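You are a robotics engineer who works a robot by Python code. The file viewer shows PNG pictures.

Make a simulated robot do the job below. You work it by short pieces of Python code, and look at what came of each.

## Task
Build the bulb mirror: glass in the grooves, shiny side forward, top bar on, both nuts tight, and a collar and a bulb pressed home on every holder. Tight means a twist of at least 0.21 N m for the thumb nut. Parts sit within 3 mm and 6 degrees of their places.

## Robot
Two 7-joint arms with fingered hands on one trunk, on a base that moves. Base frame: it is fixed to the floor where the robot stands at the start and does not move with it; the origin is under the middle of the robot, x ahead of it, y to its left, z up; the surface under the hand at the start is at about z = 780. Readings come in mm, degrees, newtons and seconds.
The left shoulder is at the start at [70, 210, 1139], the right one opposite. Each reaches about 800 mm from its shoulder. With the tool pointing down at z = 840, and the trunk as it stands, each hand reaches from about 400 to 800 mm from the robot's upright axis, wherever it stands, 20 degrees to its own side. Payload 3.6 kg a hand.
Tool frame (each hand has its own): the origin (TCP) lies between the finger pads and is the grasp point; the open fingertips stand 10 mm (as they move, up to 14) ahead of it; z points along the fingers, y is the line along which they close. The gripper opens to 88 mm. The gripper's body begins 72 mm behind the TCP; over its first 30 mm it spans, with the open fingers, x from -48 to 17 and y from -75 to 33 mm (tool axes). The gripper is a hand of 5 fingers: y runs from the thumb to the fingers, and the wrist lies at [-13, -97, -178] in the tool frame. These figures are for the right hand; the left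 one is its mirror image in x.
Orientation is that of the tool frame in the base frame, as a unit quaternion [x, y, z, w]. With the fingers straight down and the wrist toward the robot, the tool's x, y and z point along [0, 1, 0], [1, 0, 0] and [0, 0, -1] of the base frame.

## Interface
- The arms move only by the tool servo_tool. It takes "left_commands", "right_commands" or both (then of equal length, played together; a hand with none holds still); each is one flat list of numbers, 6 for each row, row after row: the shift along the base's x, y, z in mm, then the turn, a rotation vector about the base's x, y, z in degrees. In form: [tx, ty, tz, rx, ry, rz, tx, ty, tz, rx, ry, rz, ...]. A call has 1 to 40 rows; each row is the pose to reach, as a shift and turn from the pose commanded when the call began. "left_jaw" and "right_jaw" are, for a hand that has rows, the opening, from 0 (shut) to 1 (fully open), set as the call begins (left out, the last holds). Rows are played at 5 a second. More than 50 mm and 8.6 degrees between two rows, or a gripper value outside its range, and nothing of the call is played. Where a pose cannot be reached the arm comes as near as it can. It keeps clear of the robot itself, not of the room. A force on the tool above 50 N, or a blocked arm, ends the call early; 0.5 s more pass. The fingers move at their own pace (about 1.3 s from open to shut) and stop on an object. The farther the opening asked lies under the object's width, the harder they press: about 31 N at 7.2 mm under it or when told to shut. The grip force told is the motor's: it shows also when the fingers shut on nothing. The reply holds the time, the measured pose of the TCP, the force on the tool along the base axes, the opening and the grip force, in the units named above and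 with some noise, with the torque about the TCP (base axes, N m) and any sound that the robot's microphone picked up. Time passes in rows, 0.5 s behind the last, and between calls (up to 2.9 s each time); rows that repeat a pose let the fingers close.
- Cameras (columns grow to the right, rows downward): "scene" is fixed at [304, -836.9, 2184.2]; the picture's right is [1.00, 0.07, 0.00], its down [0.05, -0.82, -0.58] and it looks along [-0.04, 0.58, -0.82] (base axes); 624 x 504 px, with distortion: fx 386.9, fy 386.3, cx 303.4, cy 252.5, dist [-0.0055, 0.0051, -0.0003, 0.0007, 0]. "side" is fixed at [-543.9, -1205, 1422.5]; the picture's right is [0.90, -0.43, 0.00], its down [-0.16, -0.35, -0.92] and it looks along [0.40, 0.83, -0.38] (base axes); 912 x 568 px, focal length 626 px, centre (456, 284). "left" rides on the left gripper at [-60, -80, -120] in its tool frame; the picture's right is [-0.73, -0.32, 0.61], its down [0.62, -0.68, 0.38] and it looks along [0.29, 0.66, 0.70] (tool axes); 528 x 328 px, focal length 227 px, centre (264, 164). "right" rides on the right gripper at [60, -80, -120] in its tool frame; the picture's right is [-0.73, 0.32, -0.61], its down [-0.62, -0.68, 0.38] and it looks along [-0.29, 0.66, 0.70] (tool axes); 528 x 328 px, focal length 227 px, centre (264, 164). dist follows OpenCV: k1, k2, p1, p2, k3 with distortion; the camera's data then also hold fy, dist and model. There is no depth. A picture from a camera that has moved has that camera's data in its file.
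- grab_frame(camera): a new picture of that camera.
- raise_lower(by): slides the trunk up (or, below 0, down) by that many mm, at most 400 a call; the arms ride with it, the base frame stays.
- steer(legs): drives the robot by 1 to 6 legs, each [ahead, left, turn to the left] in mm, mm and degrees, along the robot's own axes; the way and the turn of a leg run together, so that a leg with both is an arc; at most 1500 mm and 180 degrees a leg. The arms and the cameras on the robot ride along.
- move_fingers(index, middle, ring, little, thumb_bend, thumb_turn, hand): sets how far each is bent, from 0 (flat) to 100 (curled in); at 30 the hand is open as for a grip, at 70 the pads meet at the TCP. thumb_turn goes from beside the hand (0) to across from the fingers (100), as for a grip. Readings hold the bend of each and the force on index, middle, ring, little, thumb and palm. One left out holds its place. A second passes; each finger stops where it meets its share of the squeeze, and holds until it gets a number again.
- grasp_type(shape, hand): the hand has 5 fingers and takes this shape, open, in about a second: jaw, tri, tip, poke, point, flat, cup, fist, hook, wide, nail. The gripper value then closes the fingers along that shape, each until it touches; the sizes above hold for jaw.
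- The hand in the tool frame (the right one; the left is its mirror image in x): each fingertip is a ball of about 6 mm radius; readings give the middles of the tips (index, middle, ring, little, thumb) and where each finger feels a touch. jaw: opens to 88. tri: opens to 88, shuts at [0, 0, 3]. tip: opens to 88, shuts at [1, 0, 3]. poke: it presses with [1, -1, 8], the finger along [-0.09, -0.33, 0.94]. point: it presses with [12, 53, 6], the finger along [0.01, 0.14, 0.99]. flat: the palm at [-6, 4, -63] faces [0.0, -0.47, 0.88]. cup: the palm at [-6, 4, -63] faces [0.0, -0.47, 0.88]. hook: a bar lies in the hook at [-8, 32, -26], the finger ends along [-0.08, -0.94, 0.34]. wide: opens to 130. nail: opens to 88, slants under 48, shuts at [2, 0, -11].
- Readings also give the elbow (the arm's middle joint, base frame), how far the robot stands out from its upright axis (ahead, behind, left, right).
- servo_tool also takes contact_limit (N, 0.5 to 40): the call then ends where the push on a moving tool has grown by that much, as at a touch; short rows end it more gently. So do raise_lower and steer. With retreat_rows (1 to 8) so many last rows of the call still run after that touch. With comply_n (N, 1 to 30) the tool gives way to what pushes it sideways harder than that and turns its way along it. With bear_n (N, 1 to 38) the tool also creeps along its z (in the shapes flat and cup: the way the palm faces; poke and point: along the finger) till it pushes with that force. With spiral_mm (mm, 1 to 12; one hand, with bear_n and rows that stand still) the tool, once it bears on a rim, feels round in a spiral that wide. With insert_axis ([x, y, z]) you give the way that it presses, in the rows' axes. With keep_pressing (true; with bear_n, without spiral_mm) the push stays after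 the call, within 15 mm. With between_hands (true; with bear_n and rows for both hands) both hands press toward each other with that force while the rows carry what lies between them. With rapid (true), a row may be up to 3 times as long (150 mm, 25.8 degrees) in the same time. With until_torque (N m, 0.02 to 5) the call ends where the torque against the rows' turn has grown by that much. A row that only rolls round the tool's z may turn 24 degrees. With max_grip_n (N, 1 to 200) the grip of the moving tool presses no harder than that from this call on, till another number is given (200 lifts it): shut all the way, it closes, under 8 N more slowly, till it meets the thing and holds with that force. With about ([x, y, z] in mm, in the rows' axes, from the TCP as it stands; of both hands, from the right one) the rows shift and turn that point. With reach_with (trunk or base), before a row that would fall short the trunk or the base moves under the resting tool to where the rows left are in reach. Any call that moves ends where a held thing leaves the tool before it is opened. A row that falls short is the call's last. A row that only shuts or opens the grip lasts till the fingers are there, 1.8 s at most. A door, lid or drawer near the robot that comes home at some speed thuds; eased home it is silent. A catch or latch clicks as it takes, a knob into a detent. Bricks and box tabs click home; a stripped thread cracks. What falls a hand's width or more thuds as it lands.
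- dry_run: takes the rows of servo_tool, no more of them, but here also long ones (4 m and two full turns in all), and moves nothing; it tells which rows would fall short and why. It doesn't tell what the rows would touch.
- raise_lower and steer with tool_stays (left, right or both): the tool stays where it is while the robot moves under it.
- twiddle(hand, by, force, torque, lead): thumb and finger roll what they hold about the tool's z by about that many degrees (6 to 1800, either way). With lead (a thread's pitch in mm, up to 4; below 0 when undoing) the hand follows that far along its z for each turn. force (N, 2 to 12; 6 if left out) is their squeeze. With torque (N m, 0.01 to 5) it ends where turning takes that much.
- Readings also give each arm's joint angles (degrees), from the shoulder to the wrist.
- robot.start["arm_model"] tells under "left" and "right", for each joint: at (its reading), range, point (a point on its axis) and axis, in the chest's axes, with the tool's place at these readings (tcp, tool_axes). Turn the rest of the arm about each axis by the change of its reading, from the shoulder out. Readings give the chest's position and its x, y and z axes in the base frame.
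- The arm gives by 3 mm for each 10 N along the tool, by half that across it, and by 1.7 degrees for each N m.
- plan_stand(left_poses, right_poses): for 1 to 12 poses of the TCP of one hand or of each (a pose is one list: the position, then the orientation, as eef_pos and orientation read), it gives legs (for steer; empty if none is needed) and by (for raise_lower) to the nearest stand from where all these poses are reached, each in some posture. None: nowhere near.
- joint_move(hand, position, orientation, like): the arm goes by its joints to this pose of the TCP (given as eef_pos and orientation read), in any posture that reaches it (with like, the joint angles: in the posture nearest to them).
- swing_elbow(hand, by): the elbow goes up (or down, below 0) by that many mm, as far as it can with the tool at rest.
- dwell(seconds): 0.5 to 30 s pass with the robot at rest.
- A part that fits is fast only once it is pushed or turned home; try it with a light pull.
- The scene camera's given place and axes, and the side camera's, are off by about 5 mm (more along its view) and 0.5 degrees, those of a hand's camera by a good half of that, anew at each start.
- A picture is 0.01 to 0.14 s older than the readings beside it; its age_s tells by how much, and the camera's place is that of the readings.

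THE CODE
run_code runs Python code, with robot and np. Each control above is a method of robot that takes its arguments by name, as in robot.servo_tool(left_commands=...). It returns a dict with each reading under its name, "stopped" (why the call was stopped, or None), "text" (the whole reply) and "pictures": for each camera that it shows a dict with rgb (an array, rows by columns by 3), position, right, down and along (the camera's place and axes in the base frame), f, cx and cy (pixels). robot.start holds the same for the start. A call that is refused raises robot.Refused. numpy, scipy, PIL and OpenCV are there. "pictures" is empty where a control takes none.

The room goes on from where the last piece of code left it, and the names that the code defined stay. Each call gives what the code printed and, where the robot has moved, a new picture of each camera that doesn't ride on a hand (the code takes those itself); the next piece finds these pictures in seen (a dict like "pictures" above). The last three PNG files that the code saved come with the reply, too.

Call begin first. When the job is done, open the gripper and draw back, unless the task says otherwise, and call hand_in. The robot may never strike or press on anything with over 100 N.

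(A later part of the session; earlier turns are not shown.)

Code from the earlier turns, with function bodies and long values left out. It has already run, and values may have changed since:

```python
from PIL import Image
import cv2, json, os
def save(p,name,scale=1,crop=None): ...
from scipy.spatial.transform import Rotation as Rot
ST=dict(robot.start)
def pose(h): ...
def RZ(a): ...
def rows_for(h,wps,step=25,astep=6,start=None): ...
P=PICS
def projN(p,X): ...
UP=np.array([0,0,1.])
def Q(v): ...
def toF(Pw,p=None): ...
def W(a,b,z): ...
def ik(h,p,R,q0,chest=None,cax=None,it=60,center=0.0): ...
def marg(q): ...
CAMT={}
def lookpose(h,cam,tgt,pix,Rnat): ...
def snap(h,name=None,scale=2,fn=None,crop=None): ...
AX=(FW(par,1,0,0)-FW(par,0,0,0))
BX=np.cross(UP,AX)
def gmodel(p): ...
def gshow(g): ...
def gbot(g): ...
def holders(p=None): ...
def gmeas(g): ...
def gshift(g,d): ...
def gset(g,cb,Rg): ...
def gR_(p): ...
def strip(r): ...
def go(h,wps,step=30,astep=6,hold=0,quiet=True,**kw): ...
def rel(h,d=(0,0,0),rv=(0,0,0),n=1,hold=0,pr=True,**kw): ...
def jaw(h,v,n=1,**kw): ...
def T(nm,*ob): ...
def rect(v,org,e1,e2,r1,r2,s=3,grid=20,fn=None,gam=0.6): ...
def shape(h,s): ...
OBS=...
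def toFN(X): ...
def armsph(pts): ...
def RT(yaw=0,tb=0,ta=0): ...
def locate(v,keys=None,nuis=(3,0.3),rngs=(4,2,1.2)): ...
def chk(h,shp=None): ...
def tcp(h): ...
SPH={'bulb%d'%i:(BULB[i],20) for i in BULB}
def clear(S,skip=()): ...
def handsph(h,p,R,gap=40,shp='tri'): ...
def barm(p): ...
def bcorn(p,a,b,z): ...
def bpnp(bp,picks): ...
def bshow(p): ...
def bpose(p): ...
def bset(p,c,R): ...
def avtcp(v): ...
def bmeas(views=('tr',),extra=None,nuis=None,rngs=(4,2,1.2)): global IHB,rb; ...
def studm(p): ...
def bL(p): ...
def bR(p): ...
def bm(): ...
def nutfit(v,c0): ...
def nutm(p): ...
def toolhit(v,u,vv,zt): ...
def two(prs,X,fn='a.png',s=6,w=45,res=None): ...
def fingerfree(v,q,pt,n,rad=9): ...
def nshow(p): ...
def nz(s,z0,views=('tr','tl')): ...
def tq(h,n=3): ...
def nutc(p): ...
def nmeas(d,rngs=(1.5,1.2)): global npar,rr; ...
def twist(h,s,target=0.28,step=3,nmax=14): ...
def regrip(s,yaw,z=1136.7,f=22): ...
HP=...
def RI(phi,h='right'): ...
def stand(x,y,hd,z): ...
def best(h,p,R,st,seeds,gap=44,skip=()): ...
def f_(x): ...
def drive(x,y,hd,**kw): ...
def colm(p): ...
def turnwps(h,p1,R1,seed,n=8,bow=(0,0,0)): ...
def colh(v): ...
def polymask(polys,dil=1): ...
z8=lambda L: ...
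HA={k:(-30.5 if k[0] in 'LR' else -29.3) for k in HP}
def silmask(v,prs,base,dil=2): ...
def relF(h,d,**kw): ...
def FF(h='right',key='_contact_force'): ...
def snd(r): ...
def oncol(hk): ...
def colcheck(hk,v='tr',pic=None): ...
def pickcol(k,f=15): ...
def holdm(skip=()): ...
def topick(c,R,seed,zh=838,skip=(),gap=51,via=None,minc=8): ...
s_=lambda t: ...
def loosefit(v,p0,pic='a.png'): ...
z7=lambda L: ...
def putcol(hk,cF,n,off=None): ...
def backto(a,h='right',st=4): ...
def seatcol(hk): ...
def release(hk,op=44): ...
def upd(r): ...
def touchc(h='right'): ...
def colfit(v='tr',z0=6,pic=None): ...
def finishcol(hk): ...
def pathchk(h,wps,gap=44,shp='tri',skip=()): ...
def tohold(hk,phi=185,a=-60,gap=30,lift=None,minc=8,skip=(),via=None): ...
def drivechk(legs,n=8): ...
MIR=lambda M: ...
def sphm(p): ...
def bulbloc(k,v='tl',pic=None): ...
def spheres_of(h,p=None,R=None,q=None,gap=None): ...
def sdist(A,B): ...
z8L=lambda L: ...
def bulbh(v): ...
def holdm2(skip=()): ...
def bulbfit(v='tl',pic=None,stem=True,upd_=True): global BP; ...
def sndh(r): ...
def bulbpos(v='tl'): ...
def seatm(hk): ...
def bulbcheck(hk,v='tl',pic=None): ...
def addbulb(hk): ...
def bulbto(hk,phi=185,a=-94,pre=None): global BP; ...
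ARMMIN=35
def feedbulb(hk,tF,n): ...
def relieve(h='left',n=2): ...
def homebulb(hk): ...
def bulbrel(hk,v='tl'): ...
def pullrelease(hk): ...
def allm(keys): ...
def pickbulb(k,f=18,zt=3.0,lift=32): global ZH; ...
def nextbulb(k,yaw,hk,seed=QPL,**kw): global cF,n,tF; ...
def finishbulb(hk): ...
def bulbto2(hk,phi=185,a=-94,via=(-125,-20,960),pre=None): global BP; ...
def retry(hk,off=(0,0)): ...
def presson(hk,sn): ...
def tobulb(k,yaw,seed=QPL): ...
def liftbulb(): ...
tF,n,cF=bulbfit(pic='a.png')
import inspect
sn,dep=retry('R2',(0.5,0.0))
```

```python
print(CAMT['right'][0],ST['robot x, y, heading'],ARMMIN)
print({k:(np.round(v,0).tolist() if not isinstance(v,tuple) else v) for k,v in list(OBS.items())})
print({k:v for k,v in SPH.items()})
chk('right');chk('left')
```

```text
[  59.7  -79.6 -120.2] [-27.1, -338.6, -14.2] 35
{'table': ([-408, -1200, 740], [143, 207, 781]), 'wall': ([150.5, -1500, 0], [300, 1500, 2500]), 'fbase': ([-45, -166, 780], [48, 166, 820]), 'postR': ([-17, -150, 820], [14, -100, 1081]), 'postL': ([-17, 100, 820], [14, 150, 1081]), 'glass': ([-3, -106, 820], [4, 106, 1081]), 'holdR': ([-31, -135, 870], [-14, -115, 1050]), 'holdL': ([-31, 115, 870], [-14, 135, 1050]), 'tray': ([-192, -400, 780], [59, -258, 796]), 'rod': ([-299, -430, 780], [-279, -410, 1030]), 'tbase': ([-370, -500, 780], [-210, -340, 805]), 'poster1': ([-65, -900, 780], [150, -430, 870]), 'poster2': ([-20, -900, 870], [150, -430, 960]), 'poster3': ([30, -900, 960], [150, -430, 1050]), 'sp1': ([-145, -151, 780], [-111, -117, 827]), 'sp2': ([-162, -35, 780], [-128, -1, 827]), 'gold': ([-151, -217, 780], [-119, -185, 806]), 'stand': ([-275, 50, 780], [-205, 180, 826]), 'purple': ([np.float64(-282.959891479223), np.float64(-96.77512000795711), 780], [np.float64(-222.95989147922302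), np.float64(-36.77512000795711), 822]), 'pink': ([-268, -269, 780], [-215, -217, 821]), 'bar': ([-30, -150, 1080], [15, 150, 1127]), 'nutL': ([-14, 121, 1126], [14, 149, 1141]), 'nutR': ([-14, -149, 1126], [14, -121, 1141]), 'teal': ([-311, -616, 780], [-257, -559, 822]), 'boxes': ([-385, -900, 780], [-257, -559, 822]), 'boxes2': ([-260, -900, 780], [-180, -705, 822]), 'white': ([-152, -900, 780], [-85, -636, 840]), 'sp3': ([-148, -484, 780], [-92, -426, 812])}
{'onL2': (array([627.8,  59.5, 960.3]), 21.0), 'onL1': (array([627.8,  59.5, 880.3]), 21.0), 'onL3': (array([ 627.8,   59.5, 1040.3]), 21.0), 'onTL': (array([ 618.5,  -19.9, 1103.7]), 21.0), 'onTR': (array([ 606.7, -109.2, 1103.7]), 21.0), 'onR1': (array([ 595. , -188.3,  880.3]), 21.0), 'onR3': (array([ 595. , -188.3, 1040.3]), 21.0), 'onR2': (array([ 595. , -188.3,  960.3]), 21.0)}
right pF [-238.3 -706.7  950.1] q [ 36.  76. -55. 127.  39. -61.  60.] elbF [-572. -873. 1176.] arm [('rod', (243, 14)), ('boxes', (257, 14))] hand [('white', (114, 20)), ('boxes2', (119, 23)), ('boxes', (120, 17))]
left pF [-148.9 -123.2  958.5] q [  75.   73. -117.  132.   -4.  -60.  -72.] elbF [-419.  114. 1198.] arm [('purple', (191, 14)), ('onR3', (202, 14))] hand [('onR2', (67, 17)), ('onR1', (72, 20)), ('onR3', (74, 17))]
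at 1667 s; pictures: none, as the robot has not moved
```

```python
def findview(h,camsF,tgtF,N=150,seed=0,minh=40,mina=60):
    rng=np.random.default_rng(seed);out=[];q0=np.array(ST[h+'_joint angles'],float);t,Rc=CAMT[h]
    for i in range(N):
        cF_=np.array(camsF[rng.integers(len(camsF))],float);cam=W(*cF_);tg=W(*tgtF)
        px=(rng.uniform(130,220) if h=='right' else rng.uniform(308,398),rng.uniform(90,170))
        p,R=lookpose(h,cam,tg,px,Rot.random(random_state=rng.integers(1<<30)))
        ch=clear(handsph(h,p,R,54,'tri'))[0]
        if ch[1][0]<minh: continue
        q,e,pts=ik(h,p,R,q0,center=15,it=40)
        if e>3: continue
        ca=clear(armsph(pts))[0]
        if ca[1][0]<mina or marg(q)<8: continue
        out.append(dict(p=p,R=R,q=q,cam=cF_,px=np.round(px),ch=ch,ca=ca,m=round(marg(q)),dq=round(np.abs(q-q0).max())))
    out.sort(key=lambda o:o['dq'])
    for o in out[:8]: print(o['cam'],o['px'],'tcpF',np.round(toF(o['p'])),o['ch'],o['ca'],'m',o['m'],'dq',o['dq'],np.round(o['q']))
    return out
VR=findview('right',[(-24,-300,1080),(-24,-280,1120),(-24,-320,1040),(-24,-260,1160)],(-24,-125,990),N=500)
print()
VL=findview('left',[(-24,-300,1040),(-24,-280,1120),(-24,-260,1160)],(-24,-125,990),N=300)
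print()
VL2=findview('left',[(-24,300,1040),(-24,280,1120),(-24,260,1160)],(-24,125,990),N=300)
```

```text
[ -24. -280. 1120.] [156. 122.] tcpF [-105. -179. 1032.] ('onR3', (45, 17)) ('rod', (89, 9)) m 14 dq 85 [ 76.  -9. -82.  43. 117. -63. 115.]
[ -24. -280. 1120.] [138. 163.] tcpF [ -84. -206.  996.] ('onR3', (55, 17)) ('rod', (86, 9)) m 14 dq 86 [ 75.  -9. -83.  41. 104. -62. 101.]
[ -24. -280. 1120.] [146. 121.] tcpF [-109. -184. 1031.] ('onR3', (49, 17)) ('rod', (93, 9)) m 14 dq 86 [ 77.  -9. -85.  42. 120. -65. 114.]
[ -24. -280. 1120.] [170. 164.] tcpF [ -72. -196.  998.] ('onR3', (44, 17)) ('rod', (69, 9)) m 13 dq 88 [ 71. -10. -76.  39.  99. -58.  93.]
[ -24. -300. 1080.] [132. 107.] tcpF [-117. -188. 1024.] ('onR3', (59, 17)) ('rod', (62, 10)) m 15 dq 88 [ 70.  -8. -78.  39. 127. -66. 103.]
[ -24. -280. 1120.] [173. 107.] tcpF [-104. -185. 1026.] ('onR2', (47, 20)) ('rod', (79, 9)) m 13 dq 89 [ 74. -10. -80.  38. 118. -64.  95.]
[ -24. -260. 1160.] [159. 149.] tcpF [ -86. -201. 1030.] ('onR3', (49, 17)) ('rod', (121, 9)) m 11 dq 89 [ 84. -12. -91.  39. 110. -66. 105.]
[ -24. -280. 1120.] [148.  97.] tcpF [-115. -191. 1030.] ('onR2', (61, 20)) ('rod', (90, 9)) m 13 dq 89 [ 77. -10. -85.  37. 125. -68.  98.]
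at 1667 s; pictures: none, as the robot has not moved
```

```python
print(ST['chest position'],np.round(ST['chest axes'],3))
def chestat(x,y,hd,dz=0):
    x0,y0,h0=ST['robot x, y, heading'];c=RZ(-h0).apply(np.array(ST['chest position'])-[x0,y0,0]);CA=RZ(-h0).as_matrix()@np.array(ST['chest axes']).T
    return RZ(hd).apply(c)+[x,y,dz],RZ(hd).as_matrix()@CA
def findview(h,camsF,tgtF,N=150,seed=0,minh=40,mina=60,st=(),q0=None,top=6):
    rng=np.random.default_rng(seed);out=[];q0=np.array(ST[h+'_joint angles'] if q0 is None else q0,float);t,Rc=CAMT[h]
    for i in range(N):
        cF_=np.array(camsF[rng.integers(len(camsF))],float);cam=W(*cF_);tg=W(*tgtF)
        px=(rng.uniform(110,220) if h=='right' else rng.uniform(308,418),rng.uniform(80,170))
        p,R=lookpose(h,cam,tg,px,Rot.random(random_state=rng.integers(1<<30)))
        ch=clear(handsph(h,p,R,54,'tri'))[0]
        if ch[1][0]<minh: continue
        q,e,pts=ik(h,p,R,q0,*st,center=15,it=40)
        if e>3: continue
        ca=clear(armsph(pts))[0]
        if ca[1][0]<mina or marg(q)<8: continue
        out.append(dict(p=p,R=R,q=q,cam=cF_,px=np.round(px),ch=ch,ca=ca,m=round(marg(q)),dq=round(np.abs(q-q0).max())))
    out.sort(key=lambda o:o['dq'])
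    for o in out[:top]: print(o['cam'],o['px'],'tcpF',np.round(toF(o['p'])),o['ch'],o['ca'],'m',o['m'],'dq',o['dq'],np.round(o['q']))
    return out
print(drivechk([(-305,-370,-14),(-305,-10,-4),(-63,61,-4)]))
st=chestat(-63,40,-7)
VR=findview('right',[(-24,-300,1080),(-24,-280,1120),(-24,-320,1040),(-24,-300,1000)],(-24,-125,990),N=500,st=st)
print()
VL2=findview('left',[(-24,300,1080),(-24,280,1120),(-24,320,1040),(-24,300,1000)],(-24,125,990),N=500,st=st)
```

```text
[-24.6, -342.0, 1242.3] [[ 1.  -0.2 -0. ]
 [ 0.2  1.   0. ]
 [ 0.  -0.   1. ]]
{'left': (82, 'purple', -62, -343), 'right': (94, 'rod', -154, 34)}
82
at 1667 s; pictures: none, as the robot has not moved
```

```python
print('left hand, current stand, from above')
A1=findview('left',[(a,b,z) for a in(-24,-40) for b in(-230,-190,-60,0) for z in(1200,1240)],(-24,-110,1020),N=400)
print('left hand, current stand, from above-left')
A2=findview('left',[(a,b,z) for a in(-24,-40) for b in(230,190,60,0) for z in(1200,1240)],(-24,110,1020),N=400)
print('left hand, from inside to R')
A3=findview('left',[(a,b,z) for a in(-60,-75) for b in(0,30) for z in(960,1000)],(-24,-125,960),N=600,minh=22)
print('right, trunk higher, base more right')
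st=chestat(-20,-360,-10,60)
A4=findview('right',[(-24,-300,1080),(-24,-280,1120),(-24,-320,1040),(-24,-260,1160)],(-24,-125,990),N=400,st=st)
```

```text
left hand, current stand, from above
[ -40. -190. 1200.] [355.  84.] tcpF [  20. -209. 1057.] ('postR', (46, 20)) ('nutR', (112, 13)) m 11 dq 102 [ 110.   21. -129.   71.   98.  -70. -114.]
[ -40. -190. 1200.] [368. 106.] tcpF [  24. -199. 1058.] ('postR', (42, 20)) ('nutR', (107, 13)) m 8 dq 108 [ 109.   18. -130.   63.  104.  -73. -105.]
left hand, current stand, from above-left
left hand, from inside to R
[ -75.    0. 1000.] [393. 125.] tcpF [-109. -148.  962.] ('onR1', (30, 18)) ('onL3', (62, 14)) m 25 dq 117 [  49.   66.  -76.   77.  -20.   56. -103.]
[ -75.    0. 1000.] [373. 109.] tcpF [-106. -150.  969.] ('onR1', (27, 18)) ('onL2', (64, 14)) m 21 dq 120 [  34.   62.  -54.   75.  -27.   60. -103.]
[-75.   0. 960.] [373. 140.] tcpF [ -93. -155.  973.] ('onR3', (26, 17)) ('onL2', (66, 14)) m 15 dq 145 [  73.   58. -123.   70. -149.  -66.   52.]
[-75.   0. 960.] [388. 123.] tcpF [-104. -153.  975.] ('onR3', (32, 17)) ('onL2', (60, 14)) m 10 dq 147 [  72.   57. -123.   67. -151.  -71.   51.]
right, trunk higher, base more right
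[ -24. -280. 1120.] [146. 163.] tcpF [ -92. -192. 1010.] ('onR3', (41, 17)) ('rod', (105, 10)) m 17 dq 82 [ 68.  -6. -79.  46.  97. -59. 120.]
[ -24. -280. 1120.] [148. 102.] tcpF [-111. -167. 1056.] ('onR3', (44, 20)) ('rod', (111, 9)) m 16 dq 83 [ 68.  -7. -78.  45. 115. -61. 126.]
[ -24. -280. 1120.] [142. 116.] tcpF [-111. -183. 1035.] ('onR3', (50, 17)) ('rod', (111, 10)) m 17 dq 83 [ 69.  -6. -81.  44. 112. -62. 115.]
[ -24. -280. 1120.] [129. 115.] tcpF [-116. -184. 1038.] ('onR3', (54, 17)) ('rod', (117, 10)) m 17 dq 83 [ 71.  -6. -83.  44. 116. -64. 118.]
[ -24. -260. 1160.] [185. 139.] tcpF [ -86. -185. 1038.] ('onR3', (41, 17)) ('rod', (127, 9)) m 15 dq 84 [ 72.  -8. -81.  44.  97. -60. 109.]
[ -24. -260. 1160.] [146. 146.] tcpF [ -91. -207. 1029.] ('onR3', (55, 17)) ('rod', (145, 9)) m 15 dq 84 [ 77.  -8. -90.  43. 103. -64. 109.]
at 1667 s; pictures: none, as the robot has not moved
```

```python
p,R=pose('left')
wps=[(W(-170,-100,1000),R),(W(-200,120,1040),RZ(25)*R)]
c=pathchk('left',wps,54)
if c>40:
    go('left',wps,hold=1);chk('left')
    r=upd(robot.raise_lower(by=70));print(r['stopped'],ST['chest position']);chk('left');chk('right')
```

```text
path hand (71, 'onR2', 23, [-156.0, -115.0, 972.0]) arm (205, 'purple', 14) margin 4 q end [  74.  110. -101.  131.   16.  -46.  -87.]
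left pF [-199.6  120.6 1040.7] q [  80.  112. -104.  132.   18.  -46.  -90.] elbF [-613.  147. 1246.] arm [('onTL', (236, 14)), ('onTR', (249, 14))] hand [('onL3', (112, 23)), ('onL2', (117, 23)), ('onTL', (139, 17))]
None [-24.0, -341.5, 1305.1]
left pF [-199.9  120.5 1110.1] q [  79.  112. -104.  132.   18.  -46.  -90.] elbF [-612.  148. 1315.] arm [('onTL', (251, 14)), ('onTR', (263, 14))] hand [('onL3', (114, 23)), ('onTL', (128, 23)), ('onL2', (153, 23))]
right pF [-238.2 -707.5 1018.9] q [ 38.  77. -56. 127.  40. -61.  60.] elbF [-572. -873. 1242.] arm [('rod', (273, 14)), ('boxes', (325, 14))] hand [('white', (178, 20)), ('poster2', (180, 18)), ('boxes', (188, 17))]
at 1671 s; pictures: scene, side
```

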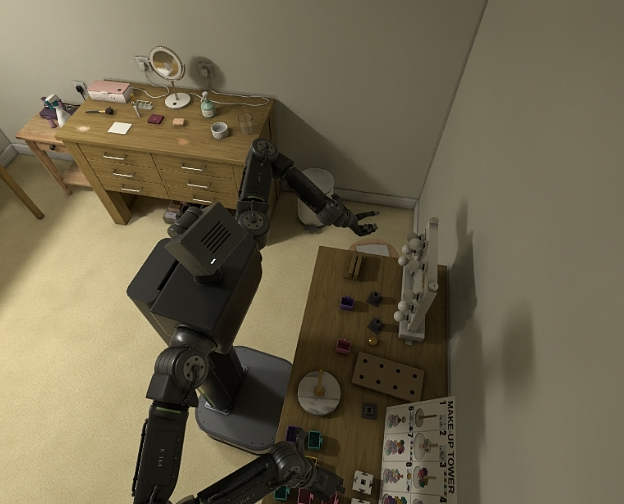

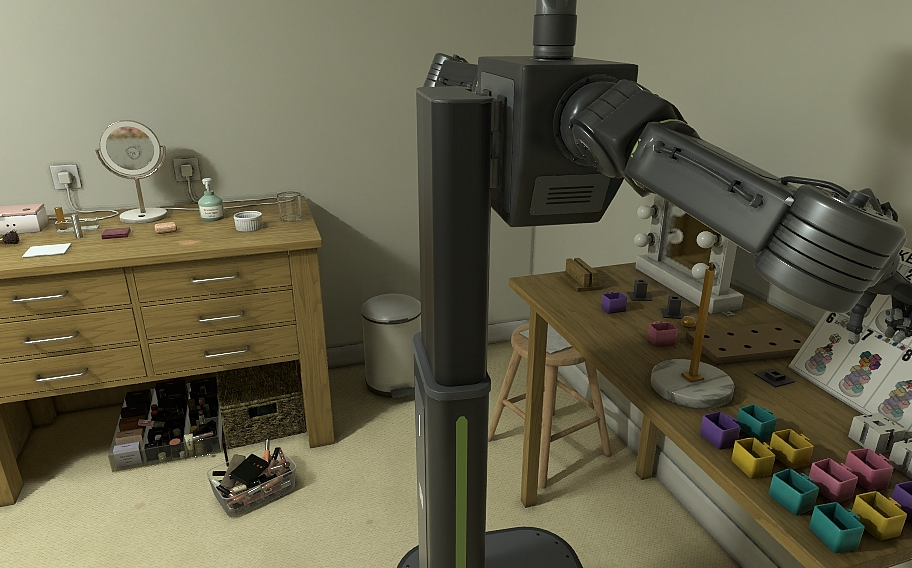

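```python
A4=findview('right',[(-24,-280,1140),(-24,-260,1160),(-24,-290,1100)],(-24,-125,1000),N=700,minh=50,mina=100,top=8)
V=A4[0]
p,R=pose('right')
print(np.round(toF(p)))
wps=turnwps('right',V['p']-AX*30+UP*40-BX*30,V['R'],V['q'],n=8,bow=(0,0,110))
print([np.round(toF(w[0])).tolist() for w in wps])
print(pathchk('right',wps,54),len(rows_for('right',wps,30,6)))
```

```text
[ -24. -280. 1140.] [135. 136.] tcpF [-108. -178. 1056.] ('onR3', (50, 17)) ('rod', (134, 9)) m 10 dq 90 [ 75. -13. -86.  37. 117. -66. 128.]
[ -24. -280. 1140.] [115. 155.] tcpF [-109. -197. 1039.] ('onR3', (54, 17)) ('rod', (138, 9)) m 10 dq 91 [ 76. -13. -90.  36. 115. -68. 121.]
[ -24. -280. 1140.] [141. 124.] tcpF [-109. -187. 1049.] ('onR3', (56, 17)) ('rod', (127, 9)) m 11 dq 91 [ 73. -12. -85.  36. 116. -66. 113.]
[ -24. -280. 1140.] [136. 135.] tcpF [-106. -196. 1037.] ('onR3', (56, 17)) ('rod', (126, 10)) m 11 dq 91 [ 73. -12. -85.  36. 113. -66. 109.]
[ -24. -280. 1140.] [127. 103.] tcpF [-117. -173. 1075.] ('onR3', (53, 20)) ('rod', (135, 9)) m 10 dq 92 [ 75. -13. -85.  35. 125. -69. 125.]
[ -24. -280. 1140.] [137.  84.] tcpF [-120. -176. 1075.] ('onR3', (54, 20)) ('rod', (129, 9)) m 10 dq 93 [ 74. -13. -84.  34. 126. -69. 114.]
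[ -24. -280. 1140.] [120. 162.] tcpF [ -88. -219. 1012.] ('onR3', (65, 17)) ('rod', (121, 10)) m 11 dq 94 [ 72. -12. -84.  33. 101. -64.  97.]
[ -24. -280. 1140.] [160. 106.] tcpF [-109. -187. 1048.] ('onR3', (51, 20)) ('rod', (117, 9)) m 11 dq 94 [ 71. -12. -81.  33. 116. -66.  99.]
[-238. -707. 1019.]
q1 [ 84.   1. -96.  63. 126. -57. 138.] 0.0
[[-226.0, -645.0, 1071.0], [-213.0, -583.0, 1116.0], [-201.0, -520.0, 1150.0], [-188.0, -458.0, 1168.0], [-175.0, -395.0, 1169.0], [-163.0, -333.0, 1155.0], [-150.0, -271.0, 1129.0], [-138.0, -208.0, 1096.0]]
path hand (95, 'onR3', 20, [-138.0, -208.0, 1096.0]) arm (177, 'rod', 11) margin 7 q end [ 84.   1. -96.  63. 126. -57. 138.]
95 26
at 1671 s; pictures: none, as the robot has not moved
```

```python
go('right',wps[:4],hold=1);chk('right')
if pathchk('right',wps[4:],54)>60:
    go('right',wps[4:],hold=2);chk('right')
    snap('right','v0',scale=3,fn='a.png')
```

```text
right pF [-188.8 -459.3 1168.1] q [ 80.  46. -74. 109.  97. -71. 110.] elbF [-402. -801. 1273.] arm [('rod', (289, 14)), ('wall', (313, 14))] hand [('rod', (148, 23)), ('poster3', (193, 18)), ('poster2', (217, 18))]
path hand (95, 'onR3', 20, [-138.0, -208.0, 1096.0]) arm (176, 'rod', 11) margin 12 q end [ 83.   1. -95.  63. 125. -58. 138.]
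right pF [-137.  -208.4 1095.9] q [ 75.   1. -80.  64. 108. -66. 143.] elbF [-308. -582. 1230.] arm [('rod', (157, 10)), ('poster3', (192, 14))] hand [('onR3', (94, 20)), ('bar', (104, 17)), ('nutR', (119, 17))]
at 1678 s; pictures: scene, side, a.png
```

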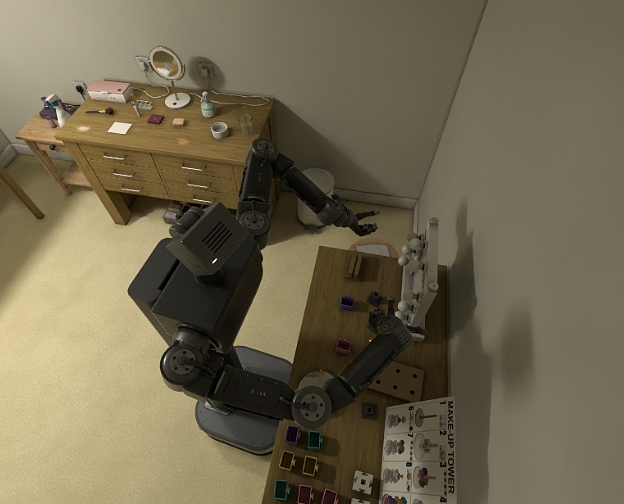

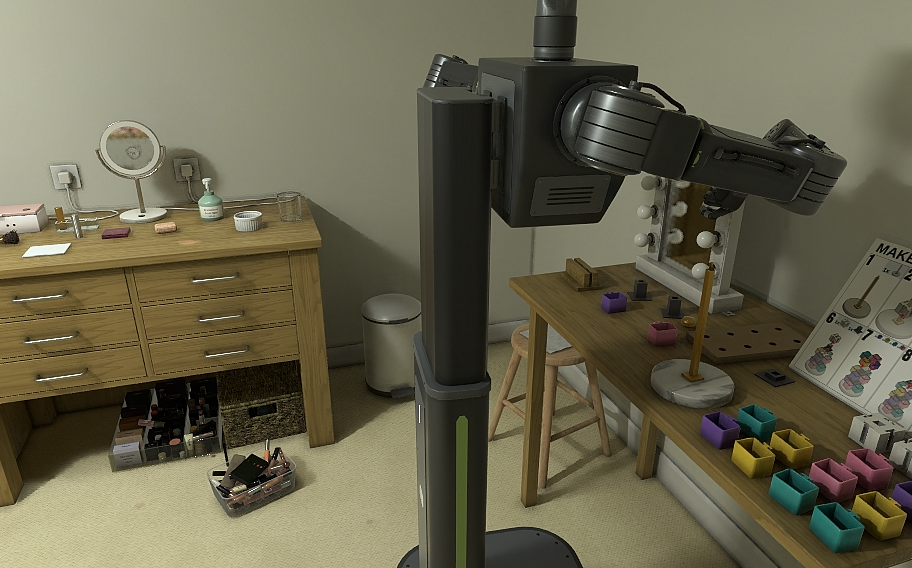

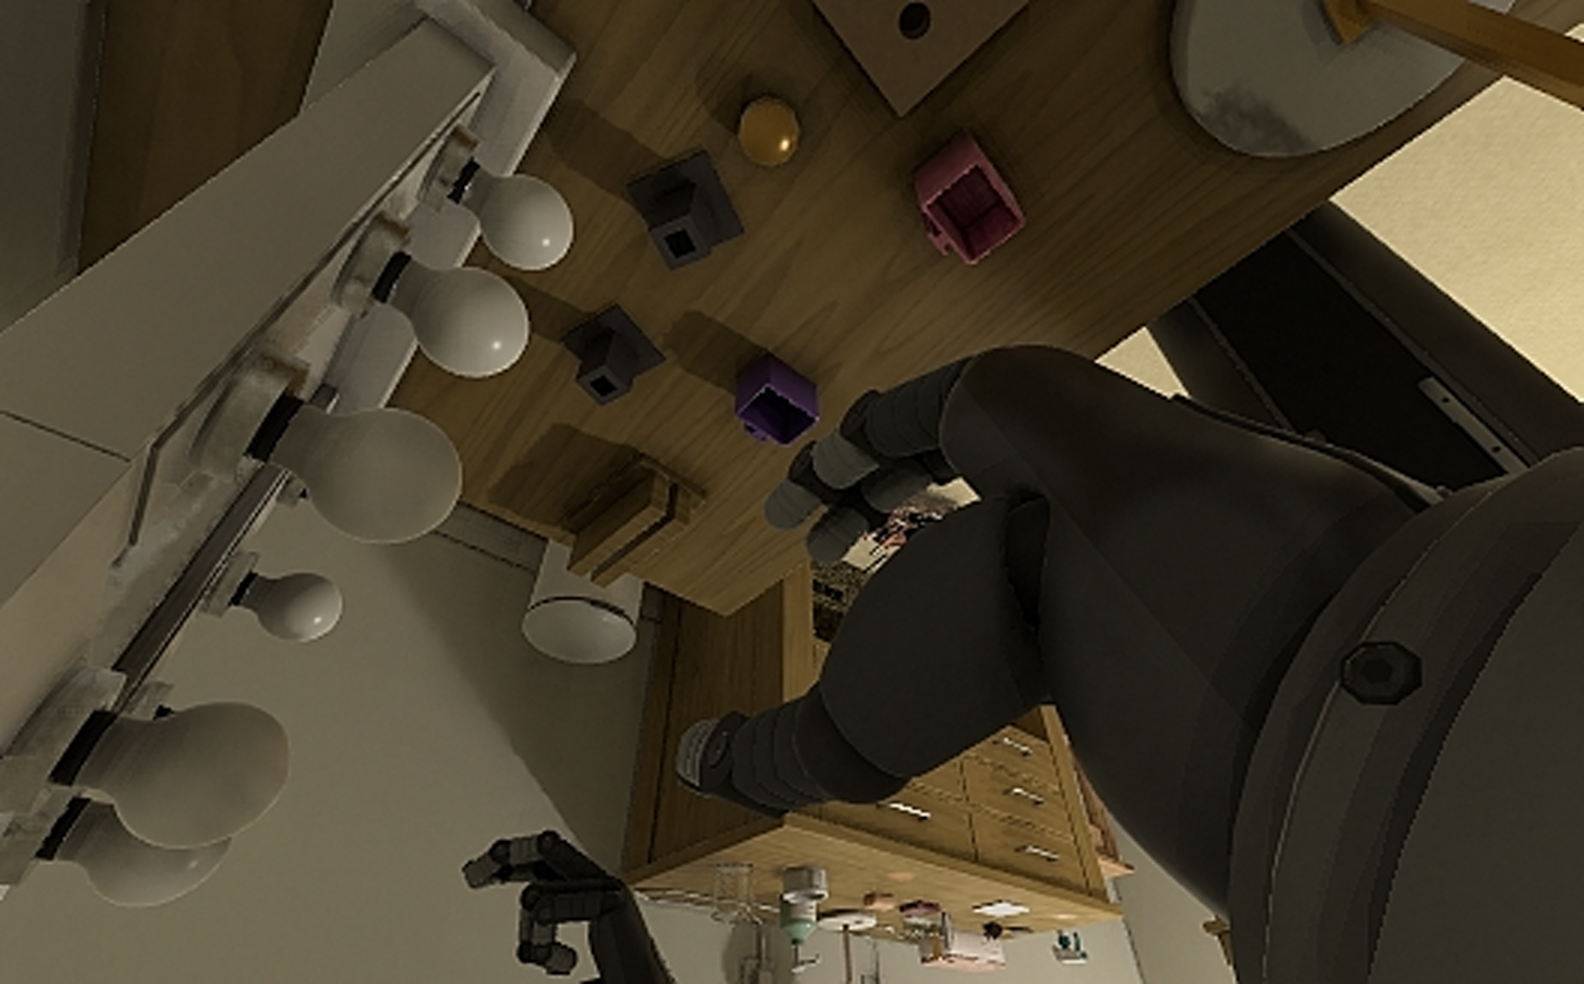

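```python
wps=[(V['p']+UP*8,V['R'])]
if pathchk('right',wps,54)>40:
    go('right',wps,step=15,hold=3);chk('right')
    snap('right','v1',scale=3,fn='a.png')
    print(toF(Q('v1')['position']))
    def ringpts(hk,a,r,n=40):
        t=np.linspace(0,2*np.pi,n,endpoint=False);return np.array([W(a,HP[hk][0]+r*np.cos(x),HP[hk][1]+r*np.sin(x)) for x in t])
    def sidecrop(v,hk,sz=32,sc=9,mark=True):
        q=Q(v);u=projN(q,W(-32,*HP[hk]))[0];u0=np.round(u).astype(int)
        im=np.pad(P[v]['rgb'],((60,60),(60,60),(0,0)))[u0[1]-sz+60:u0[1]+sz+60,u0[0]-sz+60:u0[0]+sz+60]
        a=cv2.resize(im,None,fx=sc,fy=sc,interpolation=cv2.INTER_CUBIC);a=np.clip(255*(a/255.)**0.6*1.15,0,255).astype(np.uint8)
        if mark:
            for (aa,rr,c) in((HA[hk]+14,19,(0,255,0)),(HA[hk]+3.7,19,(255,0,0)),(HA[hk],10,(0,128,255))):
                for x in projN(q,ringpts(hk,aa,rr,24)): cv2.circle(a,tuple(np.round((x-(u0-sz))*sc-0.5).astype(int).tolist()),1,c,-1)
        cv2.putText(a,hk,(5,20),0,0.7,(255,255,0),2);return a
    Image.fromarray(np.vstack([np.hstack([sidecrop('v1',k,28,7,m) for k in('R1','R2','R3','TR')]) for m in(False,True)])).save('b.png')
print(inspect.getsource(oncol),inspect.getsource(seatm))
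```

```text
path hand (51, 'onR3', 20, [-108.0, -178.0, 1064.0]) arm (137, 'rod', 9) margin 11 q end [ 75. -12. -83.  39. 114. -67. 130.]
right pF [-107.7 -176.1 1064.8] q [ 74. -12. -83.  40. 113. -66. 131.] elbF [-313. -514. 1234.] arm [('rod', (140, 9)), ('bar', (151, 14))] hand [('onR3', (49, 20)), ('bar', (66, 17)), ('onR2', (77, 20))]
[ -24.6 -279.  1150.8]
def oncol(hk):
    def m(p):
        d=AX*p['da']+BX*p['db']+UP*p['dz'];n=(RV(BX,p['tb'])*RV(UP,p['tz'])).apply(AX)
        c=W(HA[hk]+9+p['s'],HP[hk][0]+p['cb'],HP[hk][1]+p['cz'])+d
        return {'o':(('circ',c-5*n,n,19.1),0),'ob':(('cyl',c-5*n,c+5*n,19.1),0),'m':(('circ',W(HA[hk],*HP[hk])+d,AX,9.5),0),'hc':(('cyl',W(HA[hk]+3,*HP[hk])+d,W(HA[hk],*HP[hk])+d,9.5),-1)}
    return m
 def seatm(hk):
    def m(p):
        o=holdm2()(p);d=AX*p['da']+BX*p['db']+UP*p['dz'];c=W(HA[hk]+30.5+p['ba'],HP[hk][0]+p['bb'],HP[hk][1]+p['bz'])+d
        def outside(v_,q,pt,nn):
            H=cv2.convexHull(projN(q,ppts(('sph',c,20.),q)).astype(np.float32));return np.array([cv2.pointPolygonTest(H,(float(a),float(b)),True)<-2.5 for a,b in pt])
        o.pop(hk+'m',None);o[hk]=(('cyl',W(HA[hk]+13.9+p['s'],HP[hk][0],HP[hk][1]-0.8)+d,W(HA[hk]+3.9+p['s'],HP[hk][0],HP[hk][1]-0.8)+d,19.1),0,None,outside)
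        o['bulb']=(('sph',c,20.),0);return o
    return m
at 1680 s; pictures: scene, side, a.png, b.png
```

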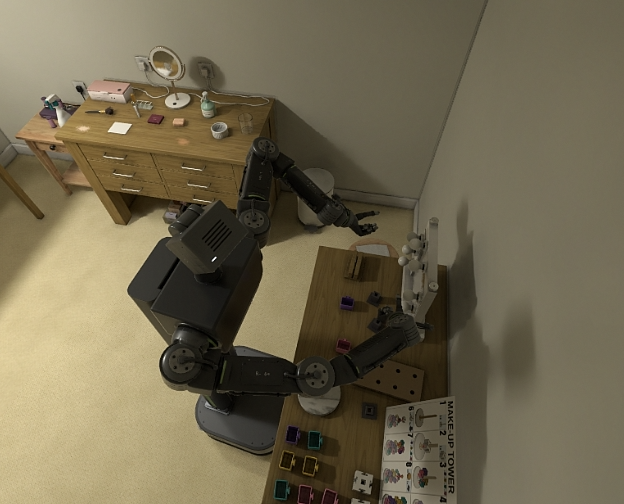

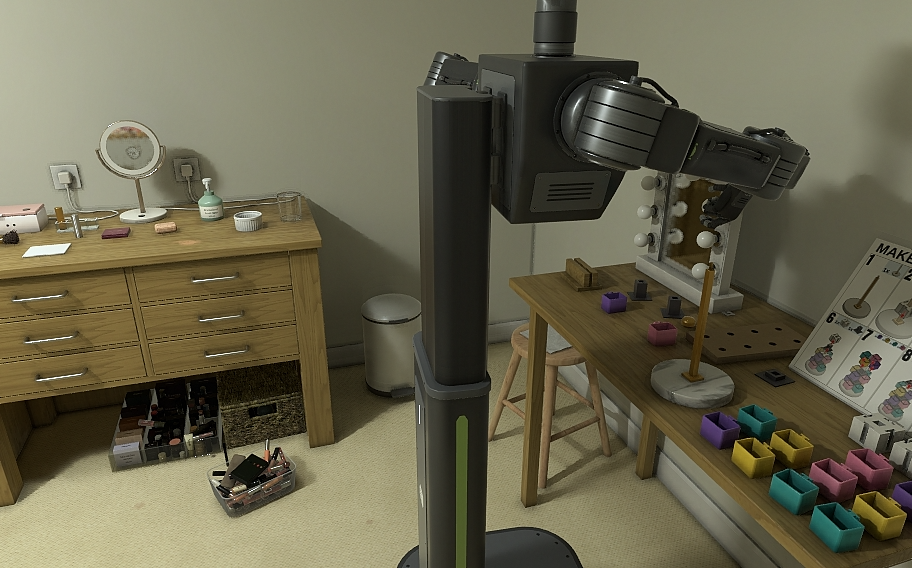

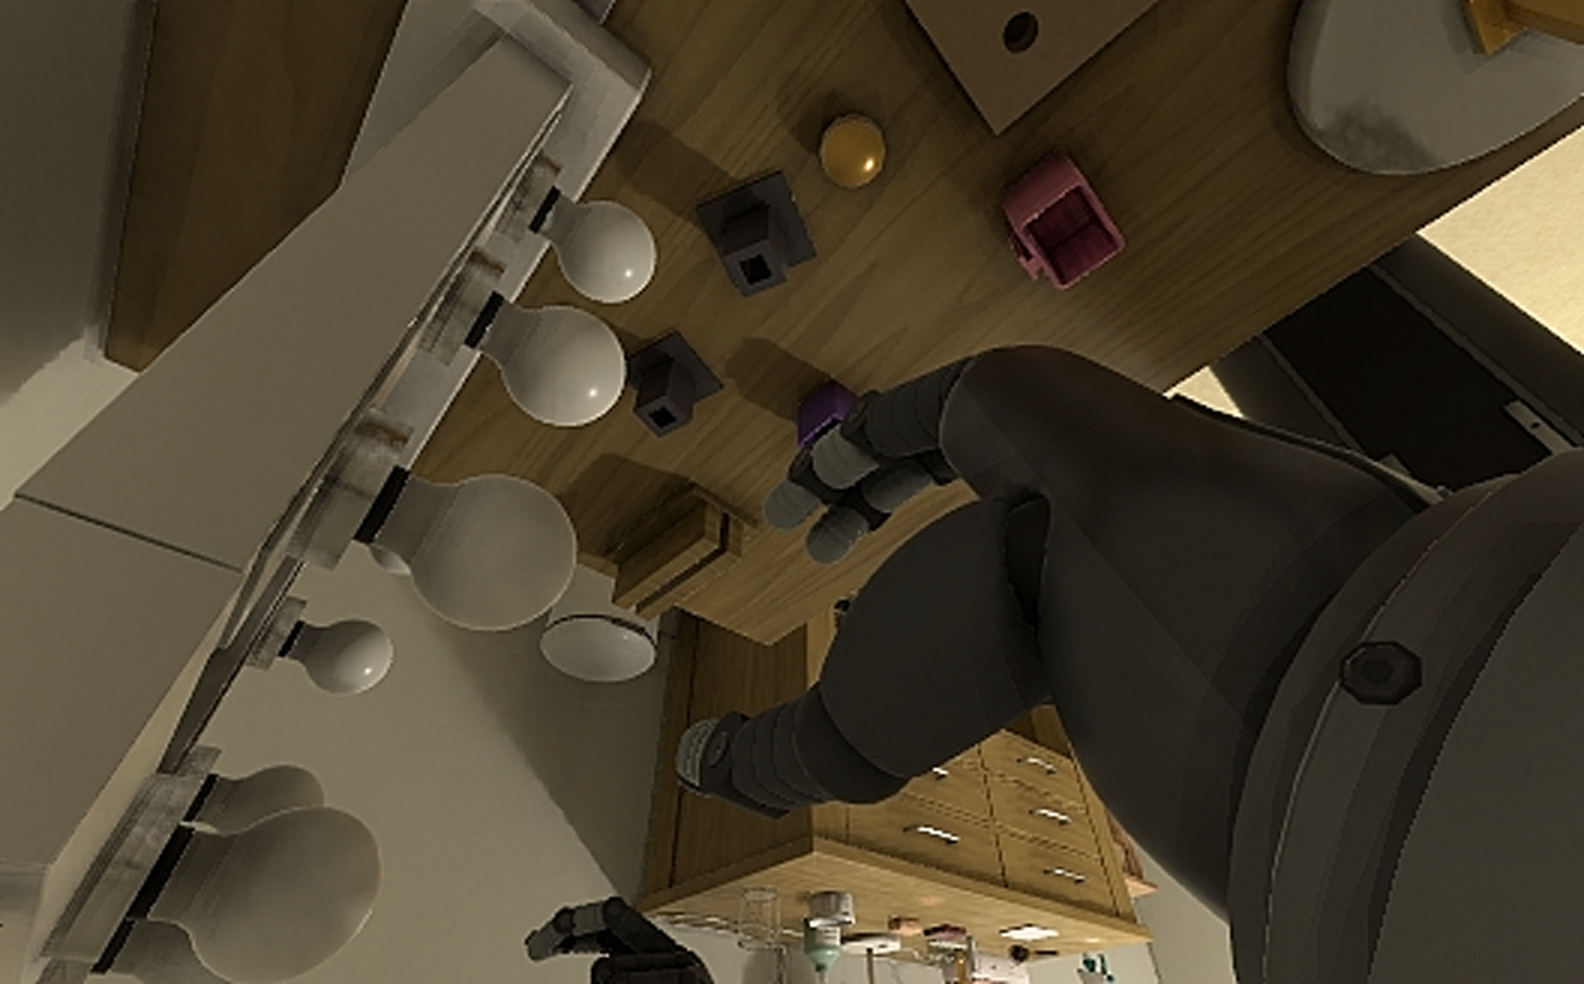

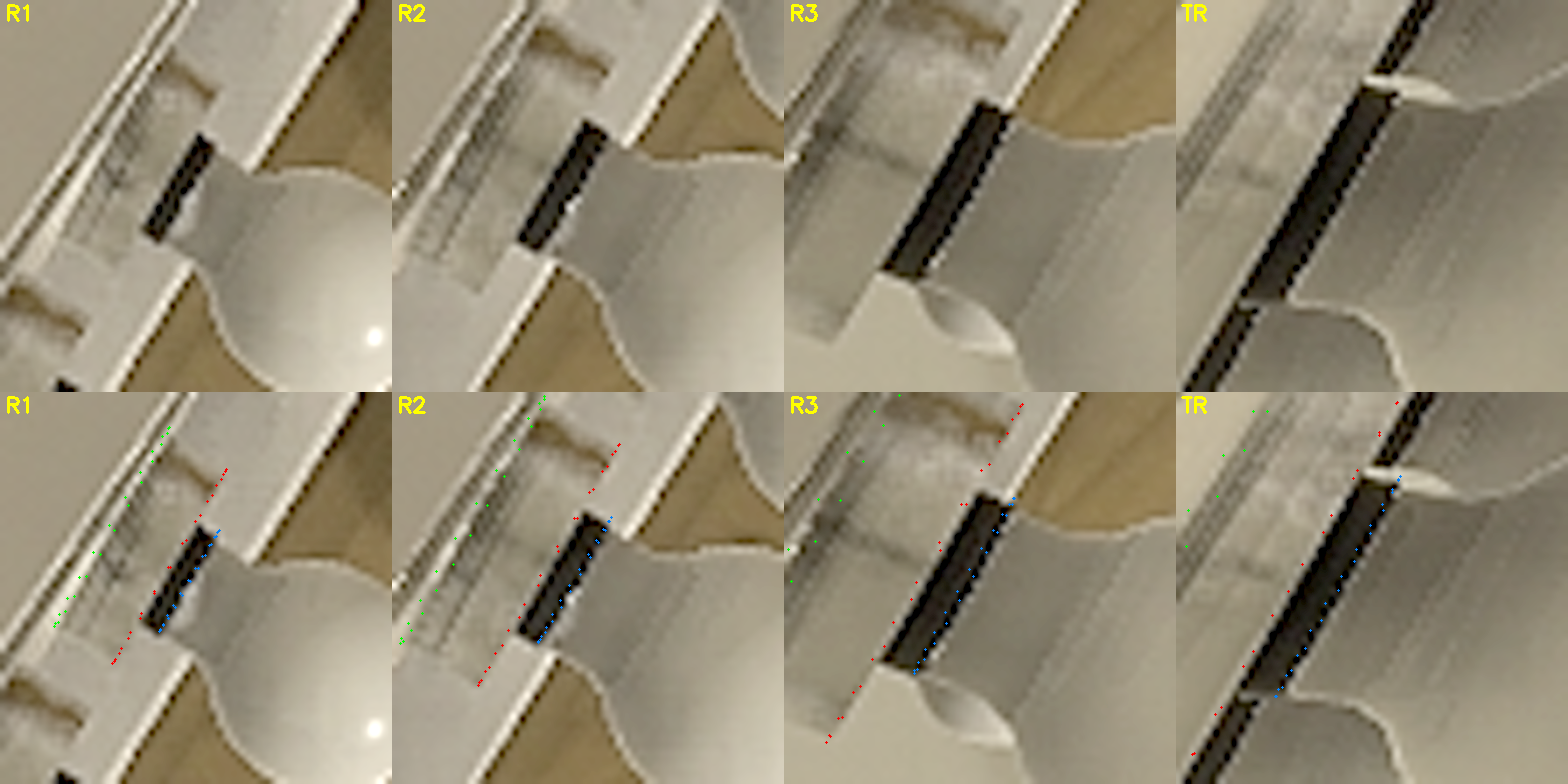

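```python
def band(v,hk,sc=8,ha=(-48,-8),hw=24):
    q=Q(v);c=W(HA[hk],*HP[hk]);d=c-q['position'];s=np.cross(AX,d);s/=np.linalg.norm(s)
    aa=np.arange(ha[0],ha[1],1/sc);ss=np.arange(-hw,hw,1/sc)
    X=(W(0,*HP[hk])[None,None]+aa[None,:,None]*AX+ss[:,None,None]*s).reshape(-1,3)
    u=projN(q,X).reshape(len(ss),len(aa),2).astype(np.float32)-0.5
    im=cv2.remap(P[v]['rgb'],u[...,0],u[...,1],cv2.INTER_CUBIC)
    g=im.astype(float).mean(2)[np.abs(ss)<5].mean(0);sel=(aa>HA[hk]-3)&(aa<HA[hk]+6);i=np.where(sel)[0][g[sel].argmin()]
    l=i;r=i;gl=g[max(0,i-5*sc):i].max();gr=g[i:i+5*sc].max()
    while l>0 and g[l]<(g[i]+np.median(g[max(0,i-6*sc):i-3*sc]))/2: l-=1
    while r<len(g)-1 and g[r]<(g[i]+np.median(g[i+3*sc:i+6*sc]))/2: r+=1
    a=np.clip(255*(im/255.)**0.6*1.15,0,255).astype(np.uint8)
    cv2.putText(a,'%s %.1f'%(hk,aa[r]-aa[l]),(5,20),0,0.7,(255,255,0),2)
    return a,(round(aa[l],1),round(aa[r],1),round(aa[r]-aa[l],1))
p,R=pose('right')
vs=['v1']
for nm,d in(('v2',(0,-5,45)),('v3',(0,25,110))):
    w=[(p+AX*d[0]+BX*d[1]+UP*d[2],R)]
    if pathchk('right',w,54)>40:
        go('right',w,step=15,hold=3);snap('right',nm);vs.append(nm);print(toF(Q(nm)['position']))
chk('right')
KS=['R1','R2','R3','TR','TL','L3','L2','L1']
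rows=[]
for v in vs:
    o=[band(v,k,sc=6) for k in KS];print(v,{k:x[1] for k,x in zip(KS,o)});rows.append(np.hstack([x[0] for x in o]))
Image.fromarray(np.vstack(rows)).save('b.png')
save(P[vs[-1]],'a.png',3);save(P[vs[-2]],'c.png',3)
```

```text
path hand (50, 'onR3', 20, [-108.0, -178.0, 1080.0]) arm (150, 'rod', 9) margin 12 q end [ 80.  -9. -85.  46. 117. -67. 135.]
[ -25.2 -285.4 1195.9]
path hand (64, 'onR3', 20, [-108.0, -174.0, 1126.0]) arm (176, 'nutR', 14) margin 8 q end [ 88. -15. -86.  39. 123. -70. 137.]
[ -23.9 -252.8 1260.9]
right pF [-106.4 -149.6 1175.4] q [ 87. -15. -83.  39. 120. -71. 138.] elbF [-307. -498. 1297.] arm [('nutR', (188, 14)), ('wall', (190, 14))] hand [('bar', (74, 20)), ('nutR', (88, 20)), ('onR3', (89, 19))]
v1 {'R1': (np.float64(-30.8), np.float64(-27.2), np.float64(3.7)), 'R2': (np.float64(-31.0), np.float64(-27.2), np.float64(3.8)), 'R3': (np.float64(-31.3), np.float64(-27.3), np.float64(4.0)), 'TR': (np.float64(-29.8), np.float64(-26.0), np.float64(3.8)), 'TL': (np.float64(-30.0), np.float64(-26.3), np.float64(3.7)), 'L3': (np.float64(-31.3), np.float64(-27.7), np.float64(3.7)), 'L2': (np.float64(-31.0), np.float64(-27.7), np.float64(3.3)), 'L1': (np.float64(-34.0), np.float64(-31.7), np.float64(2.3))}
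v2 {'R1': (np.float64(-31.3), np.float64(-27.8), np.float64(3.5)), 'R2': (np.float64(-31.5), np.float64(-27.8), np.float64(3.7)), 'R3': (np.float64(-31.8), np.float64(-27.8), np.float64(4.0)), 'TR': (np.float64(-30.3), np.float64(-26.5), np.float64(3.8)), 'TL': (np.float64(-30.3), np.float64(-26.5), np.float64(3.8)), 'L3': (np.float64(-30.2), np.float64(-27.7), np.float64(2.5)), 'L2': (np.float64(-31.5), np.float64(-28.3), np.float64(3.2)), 'L1': (np.float64(-31.3), np.float64(-28.3), np.float64(3.0))}
v3 {'R1': (np.float64(-31.2), np.float64(-27.8), np.float64(3.3)), 'R2': (np.float64(-31.2), np.float64(-27.7), np.float64(3.5)), 'R3': (np.float64(-31.3), np.float64(-27.5), np.float64(3.8)), 'TR': (np.float64(-29.8), np.float64(-26.0), np.float64(3.8)), 'TL': (np.float64(-29.5), np.float64(-26.0), np.float64(3.5)), 'L3': (np.float64(-31.3), np.float64(-27.5), np.float64(3.8)), 'L2': (np.float64(-30.5), np.float64(-28.0), np.float64(2.5)), 'L1': (np.float64(-31.2), np.float64(-28.0), np.float64(3.2))}
at 1684 s; pictures: scene, side, b.png, a.png, c.png
```

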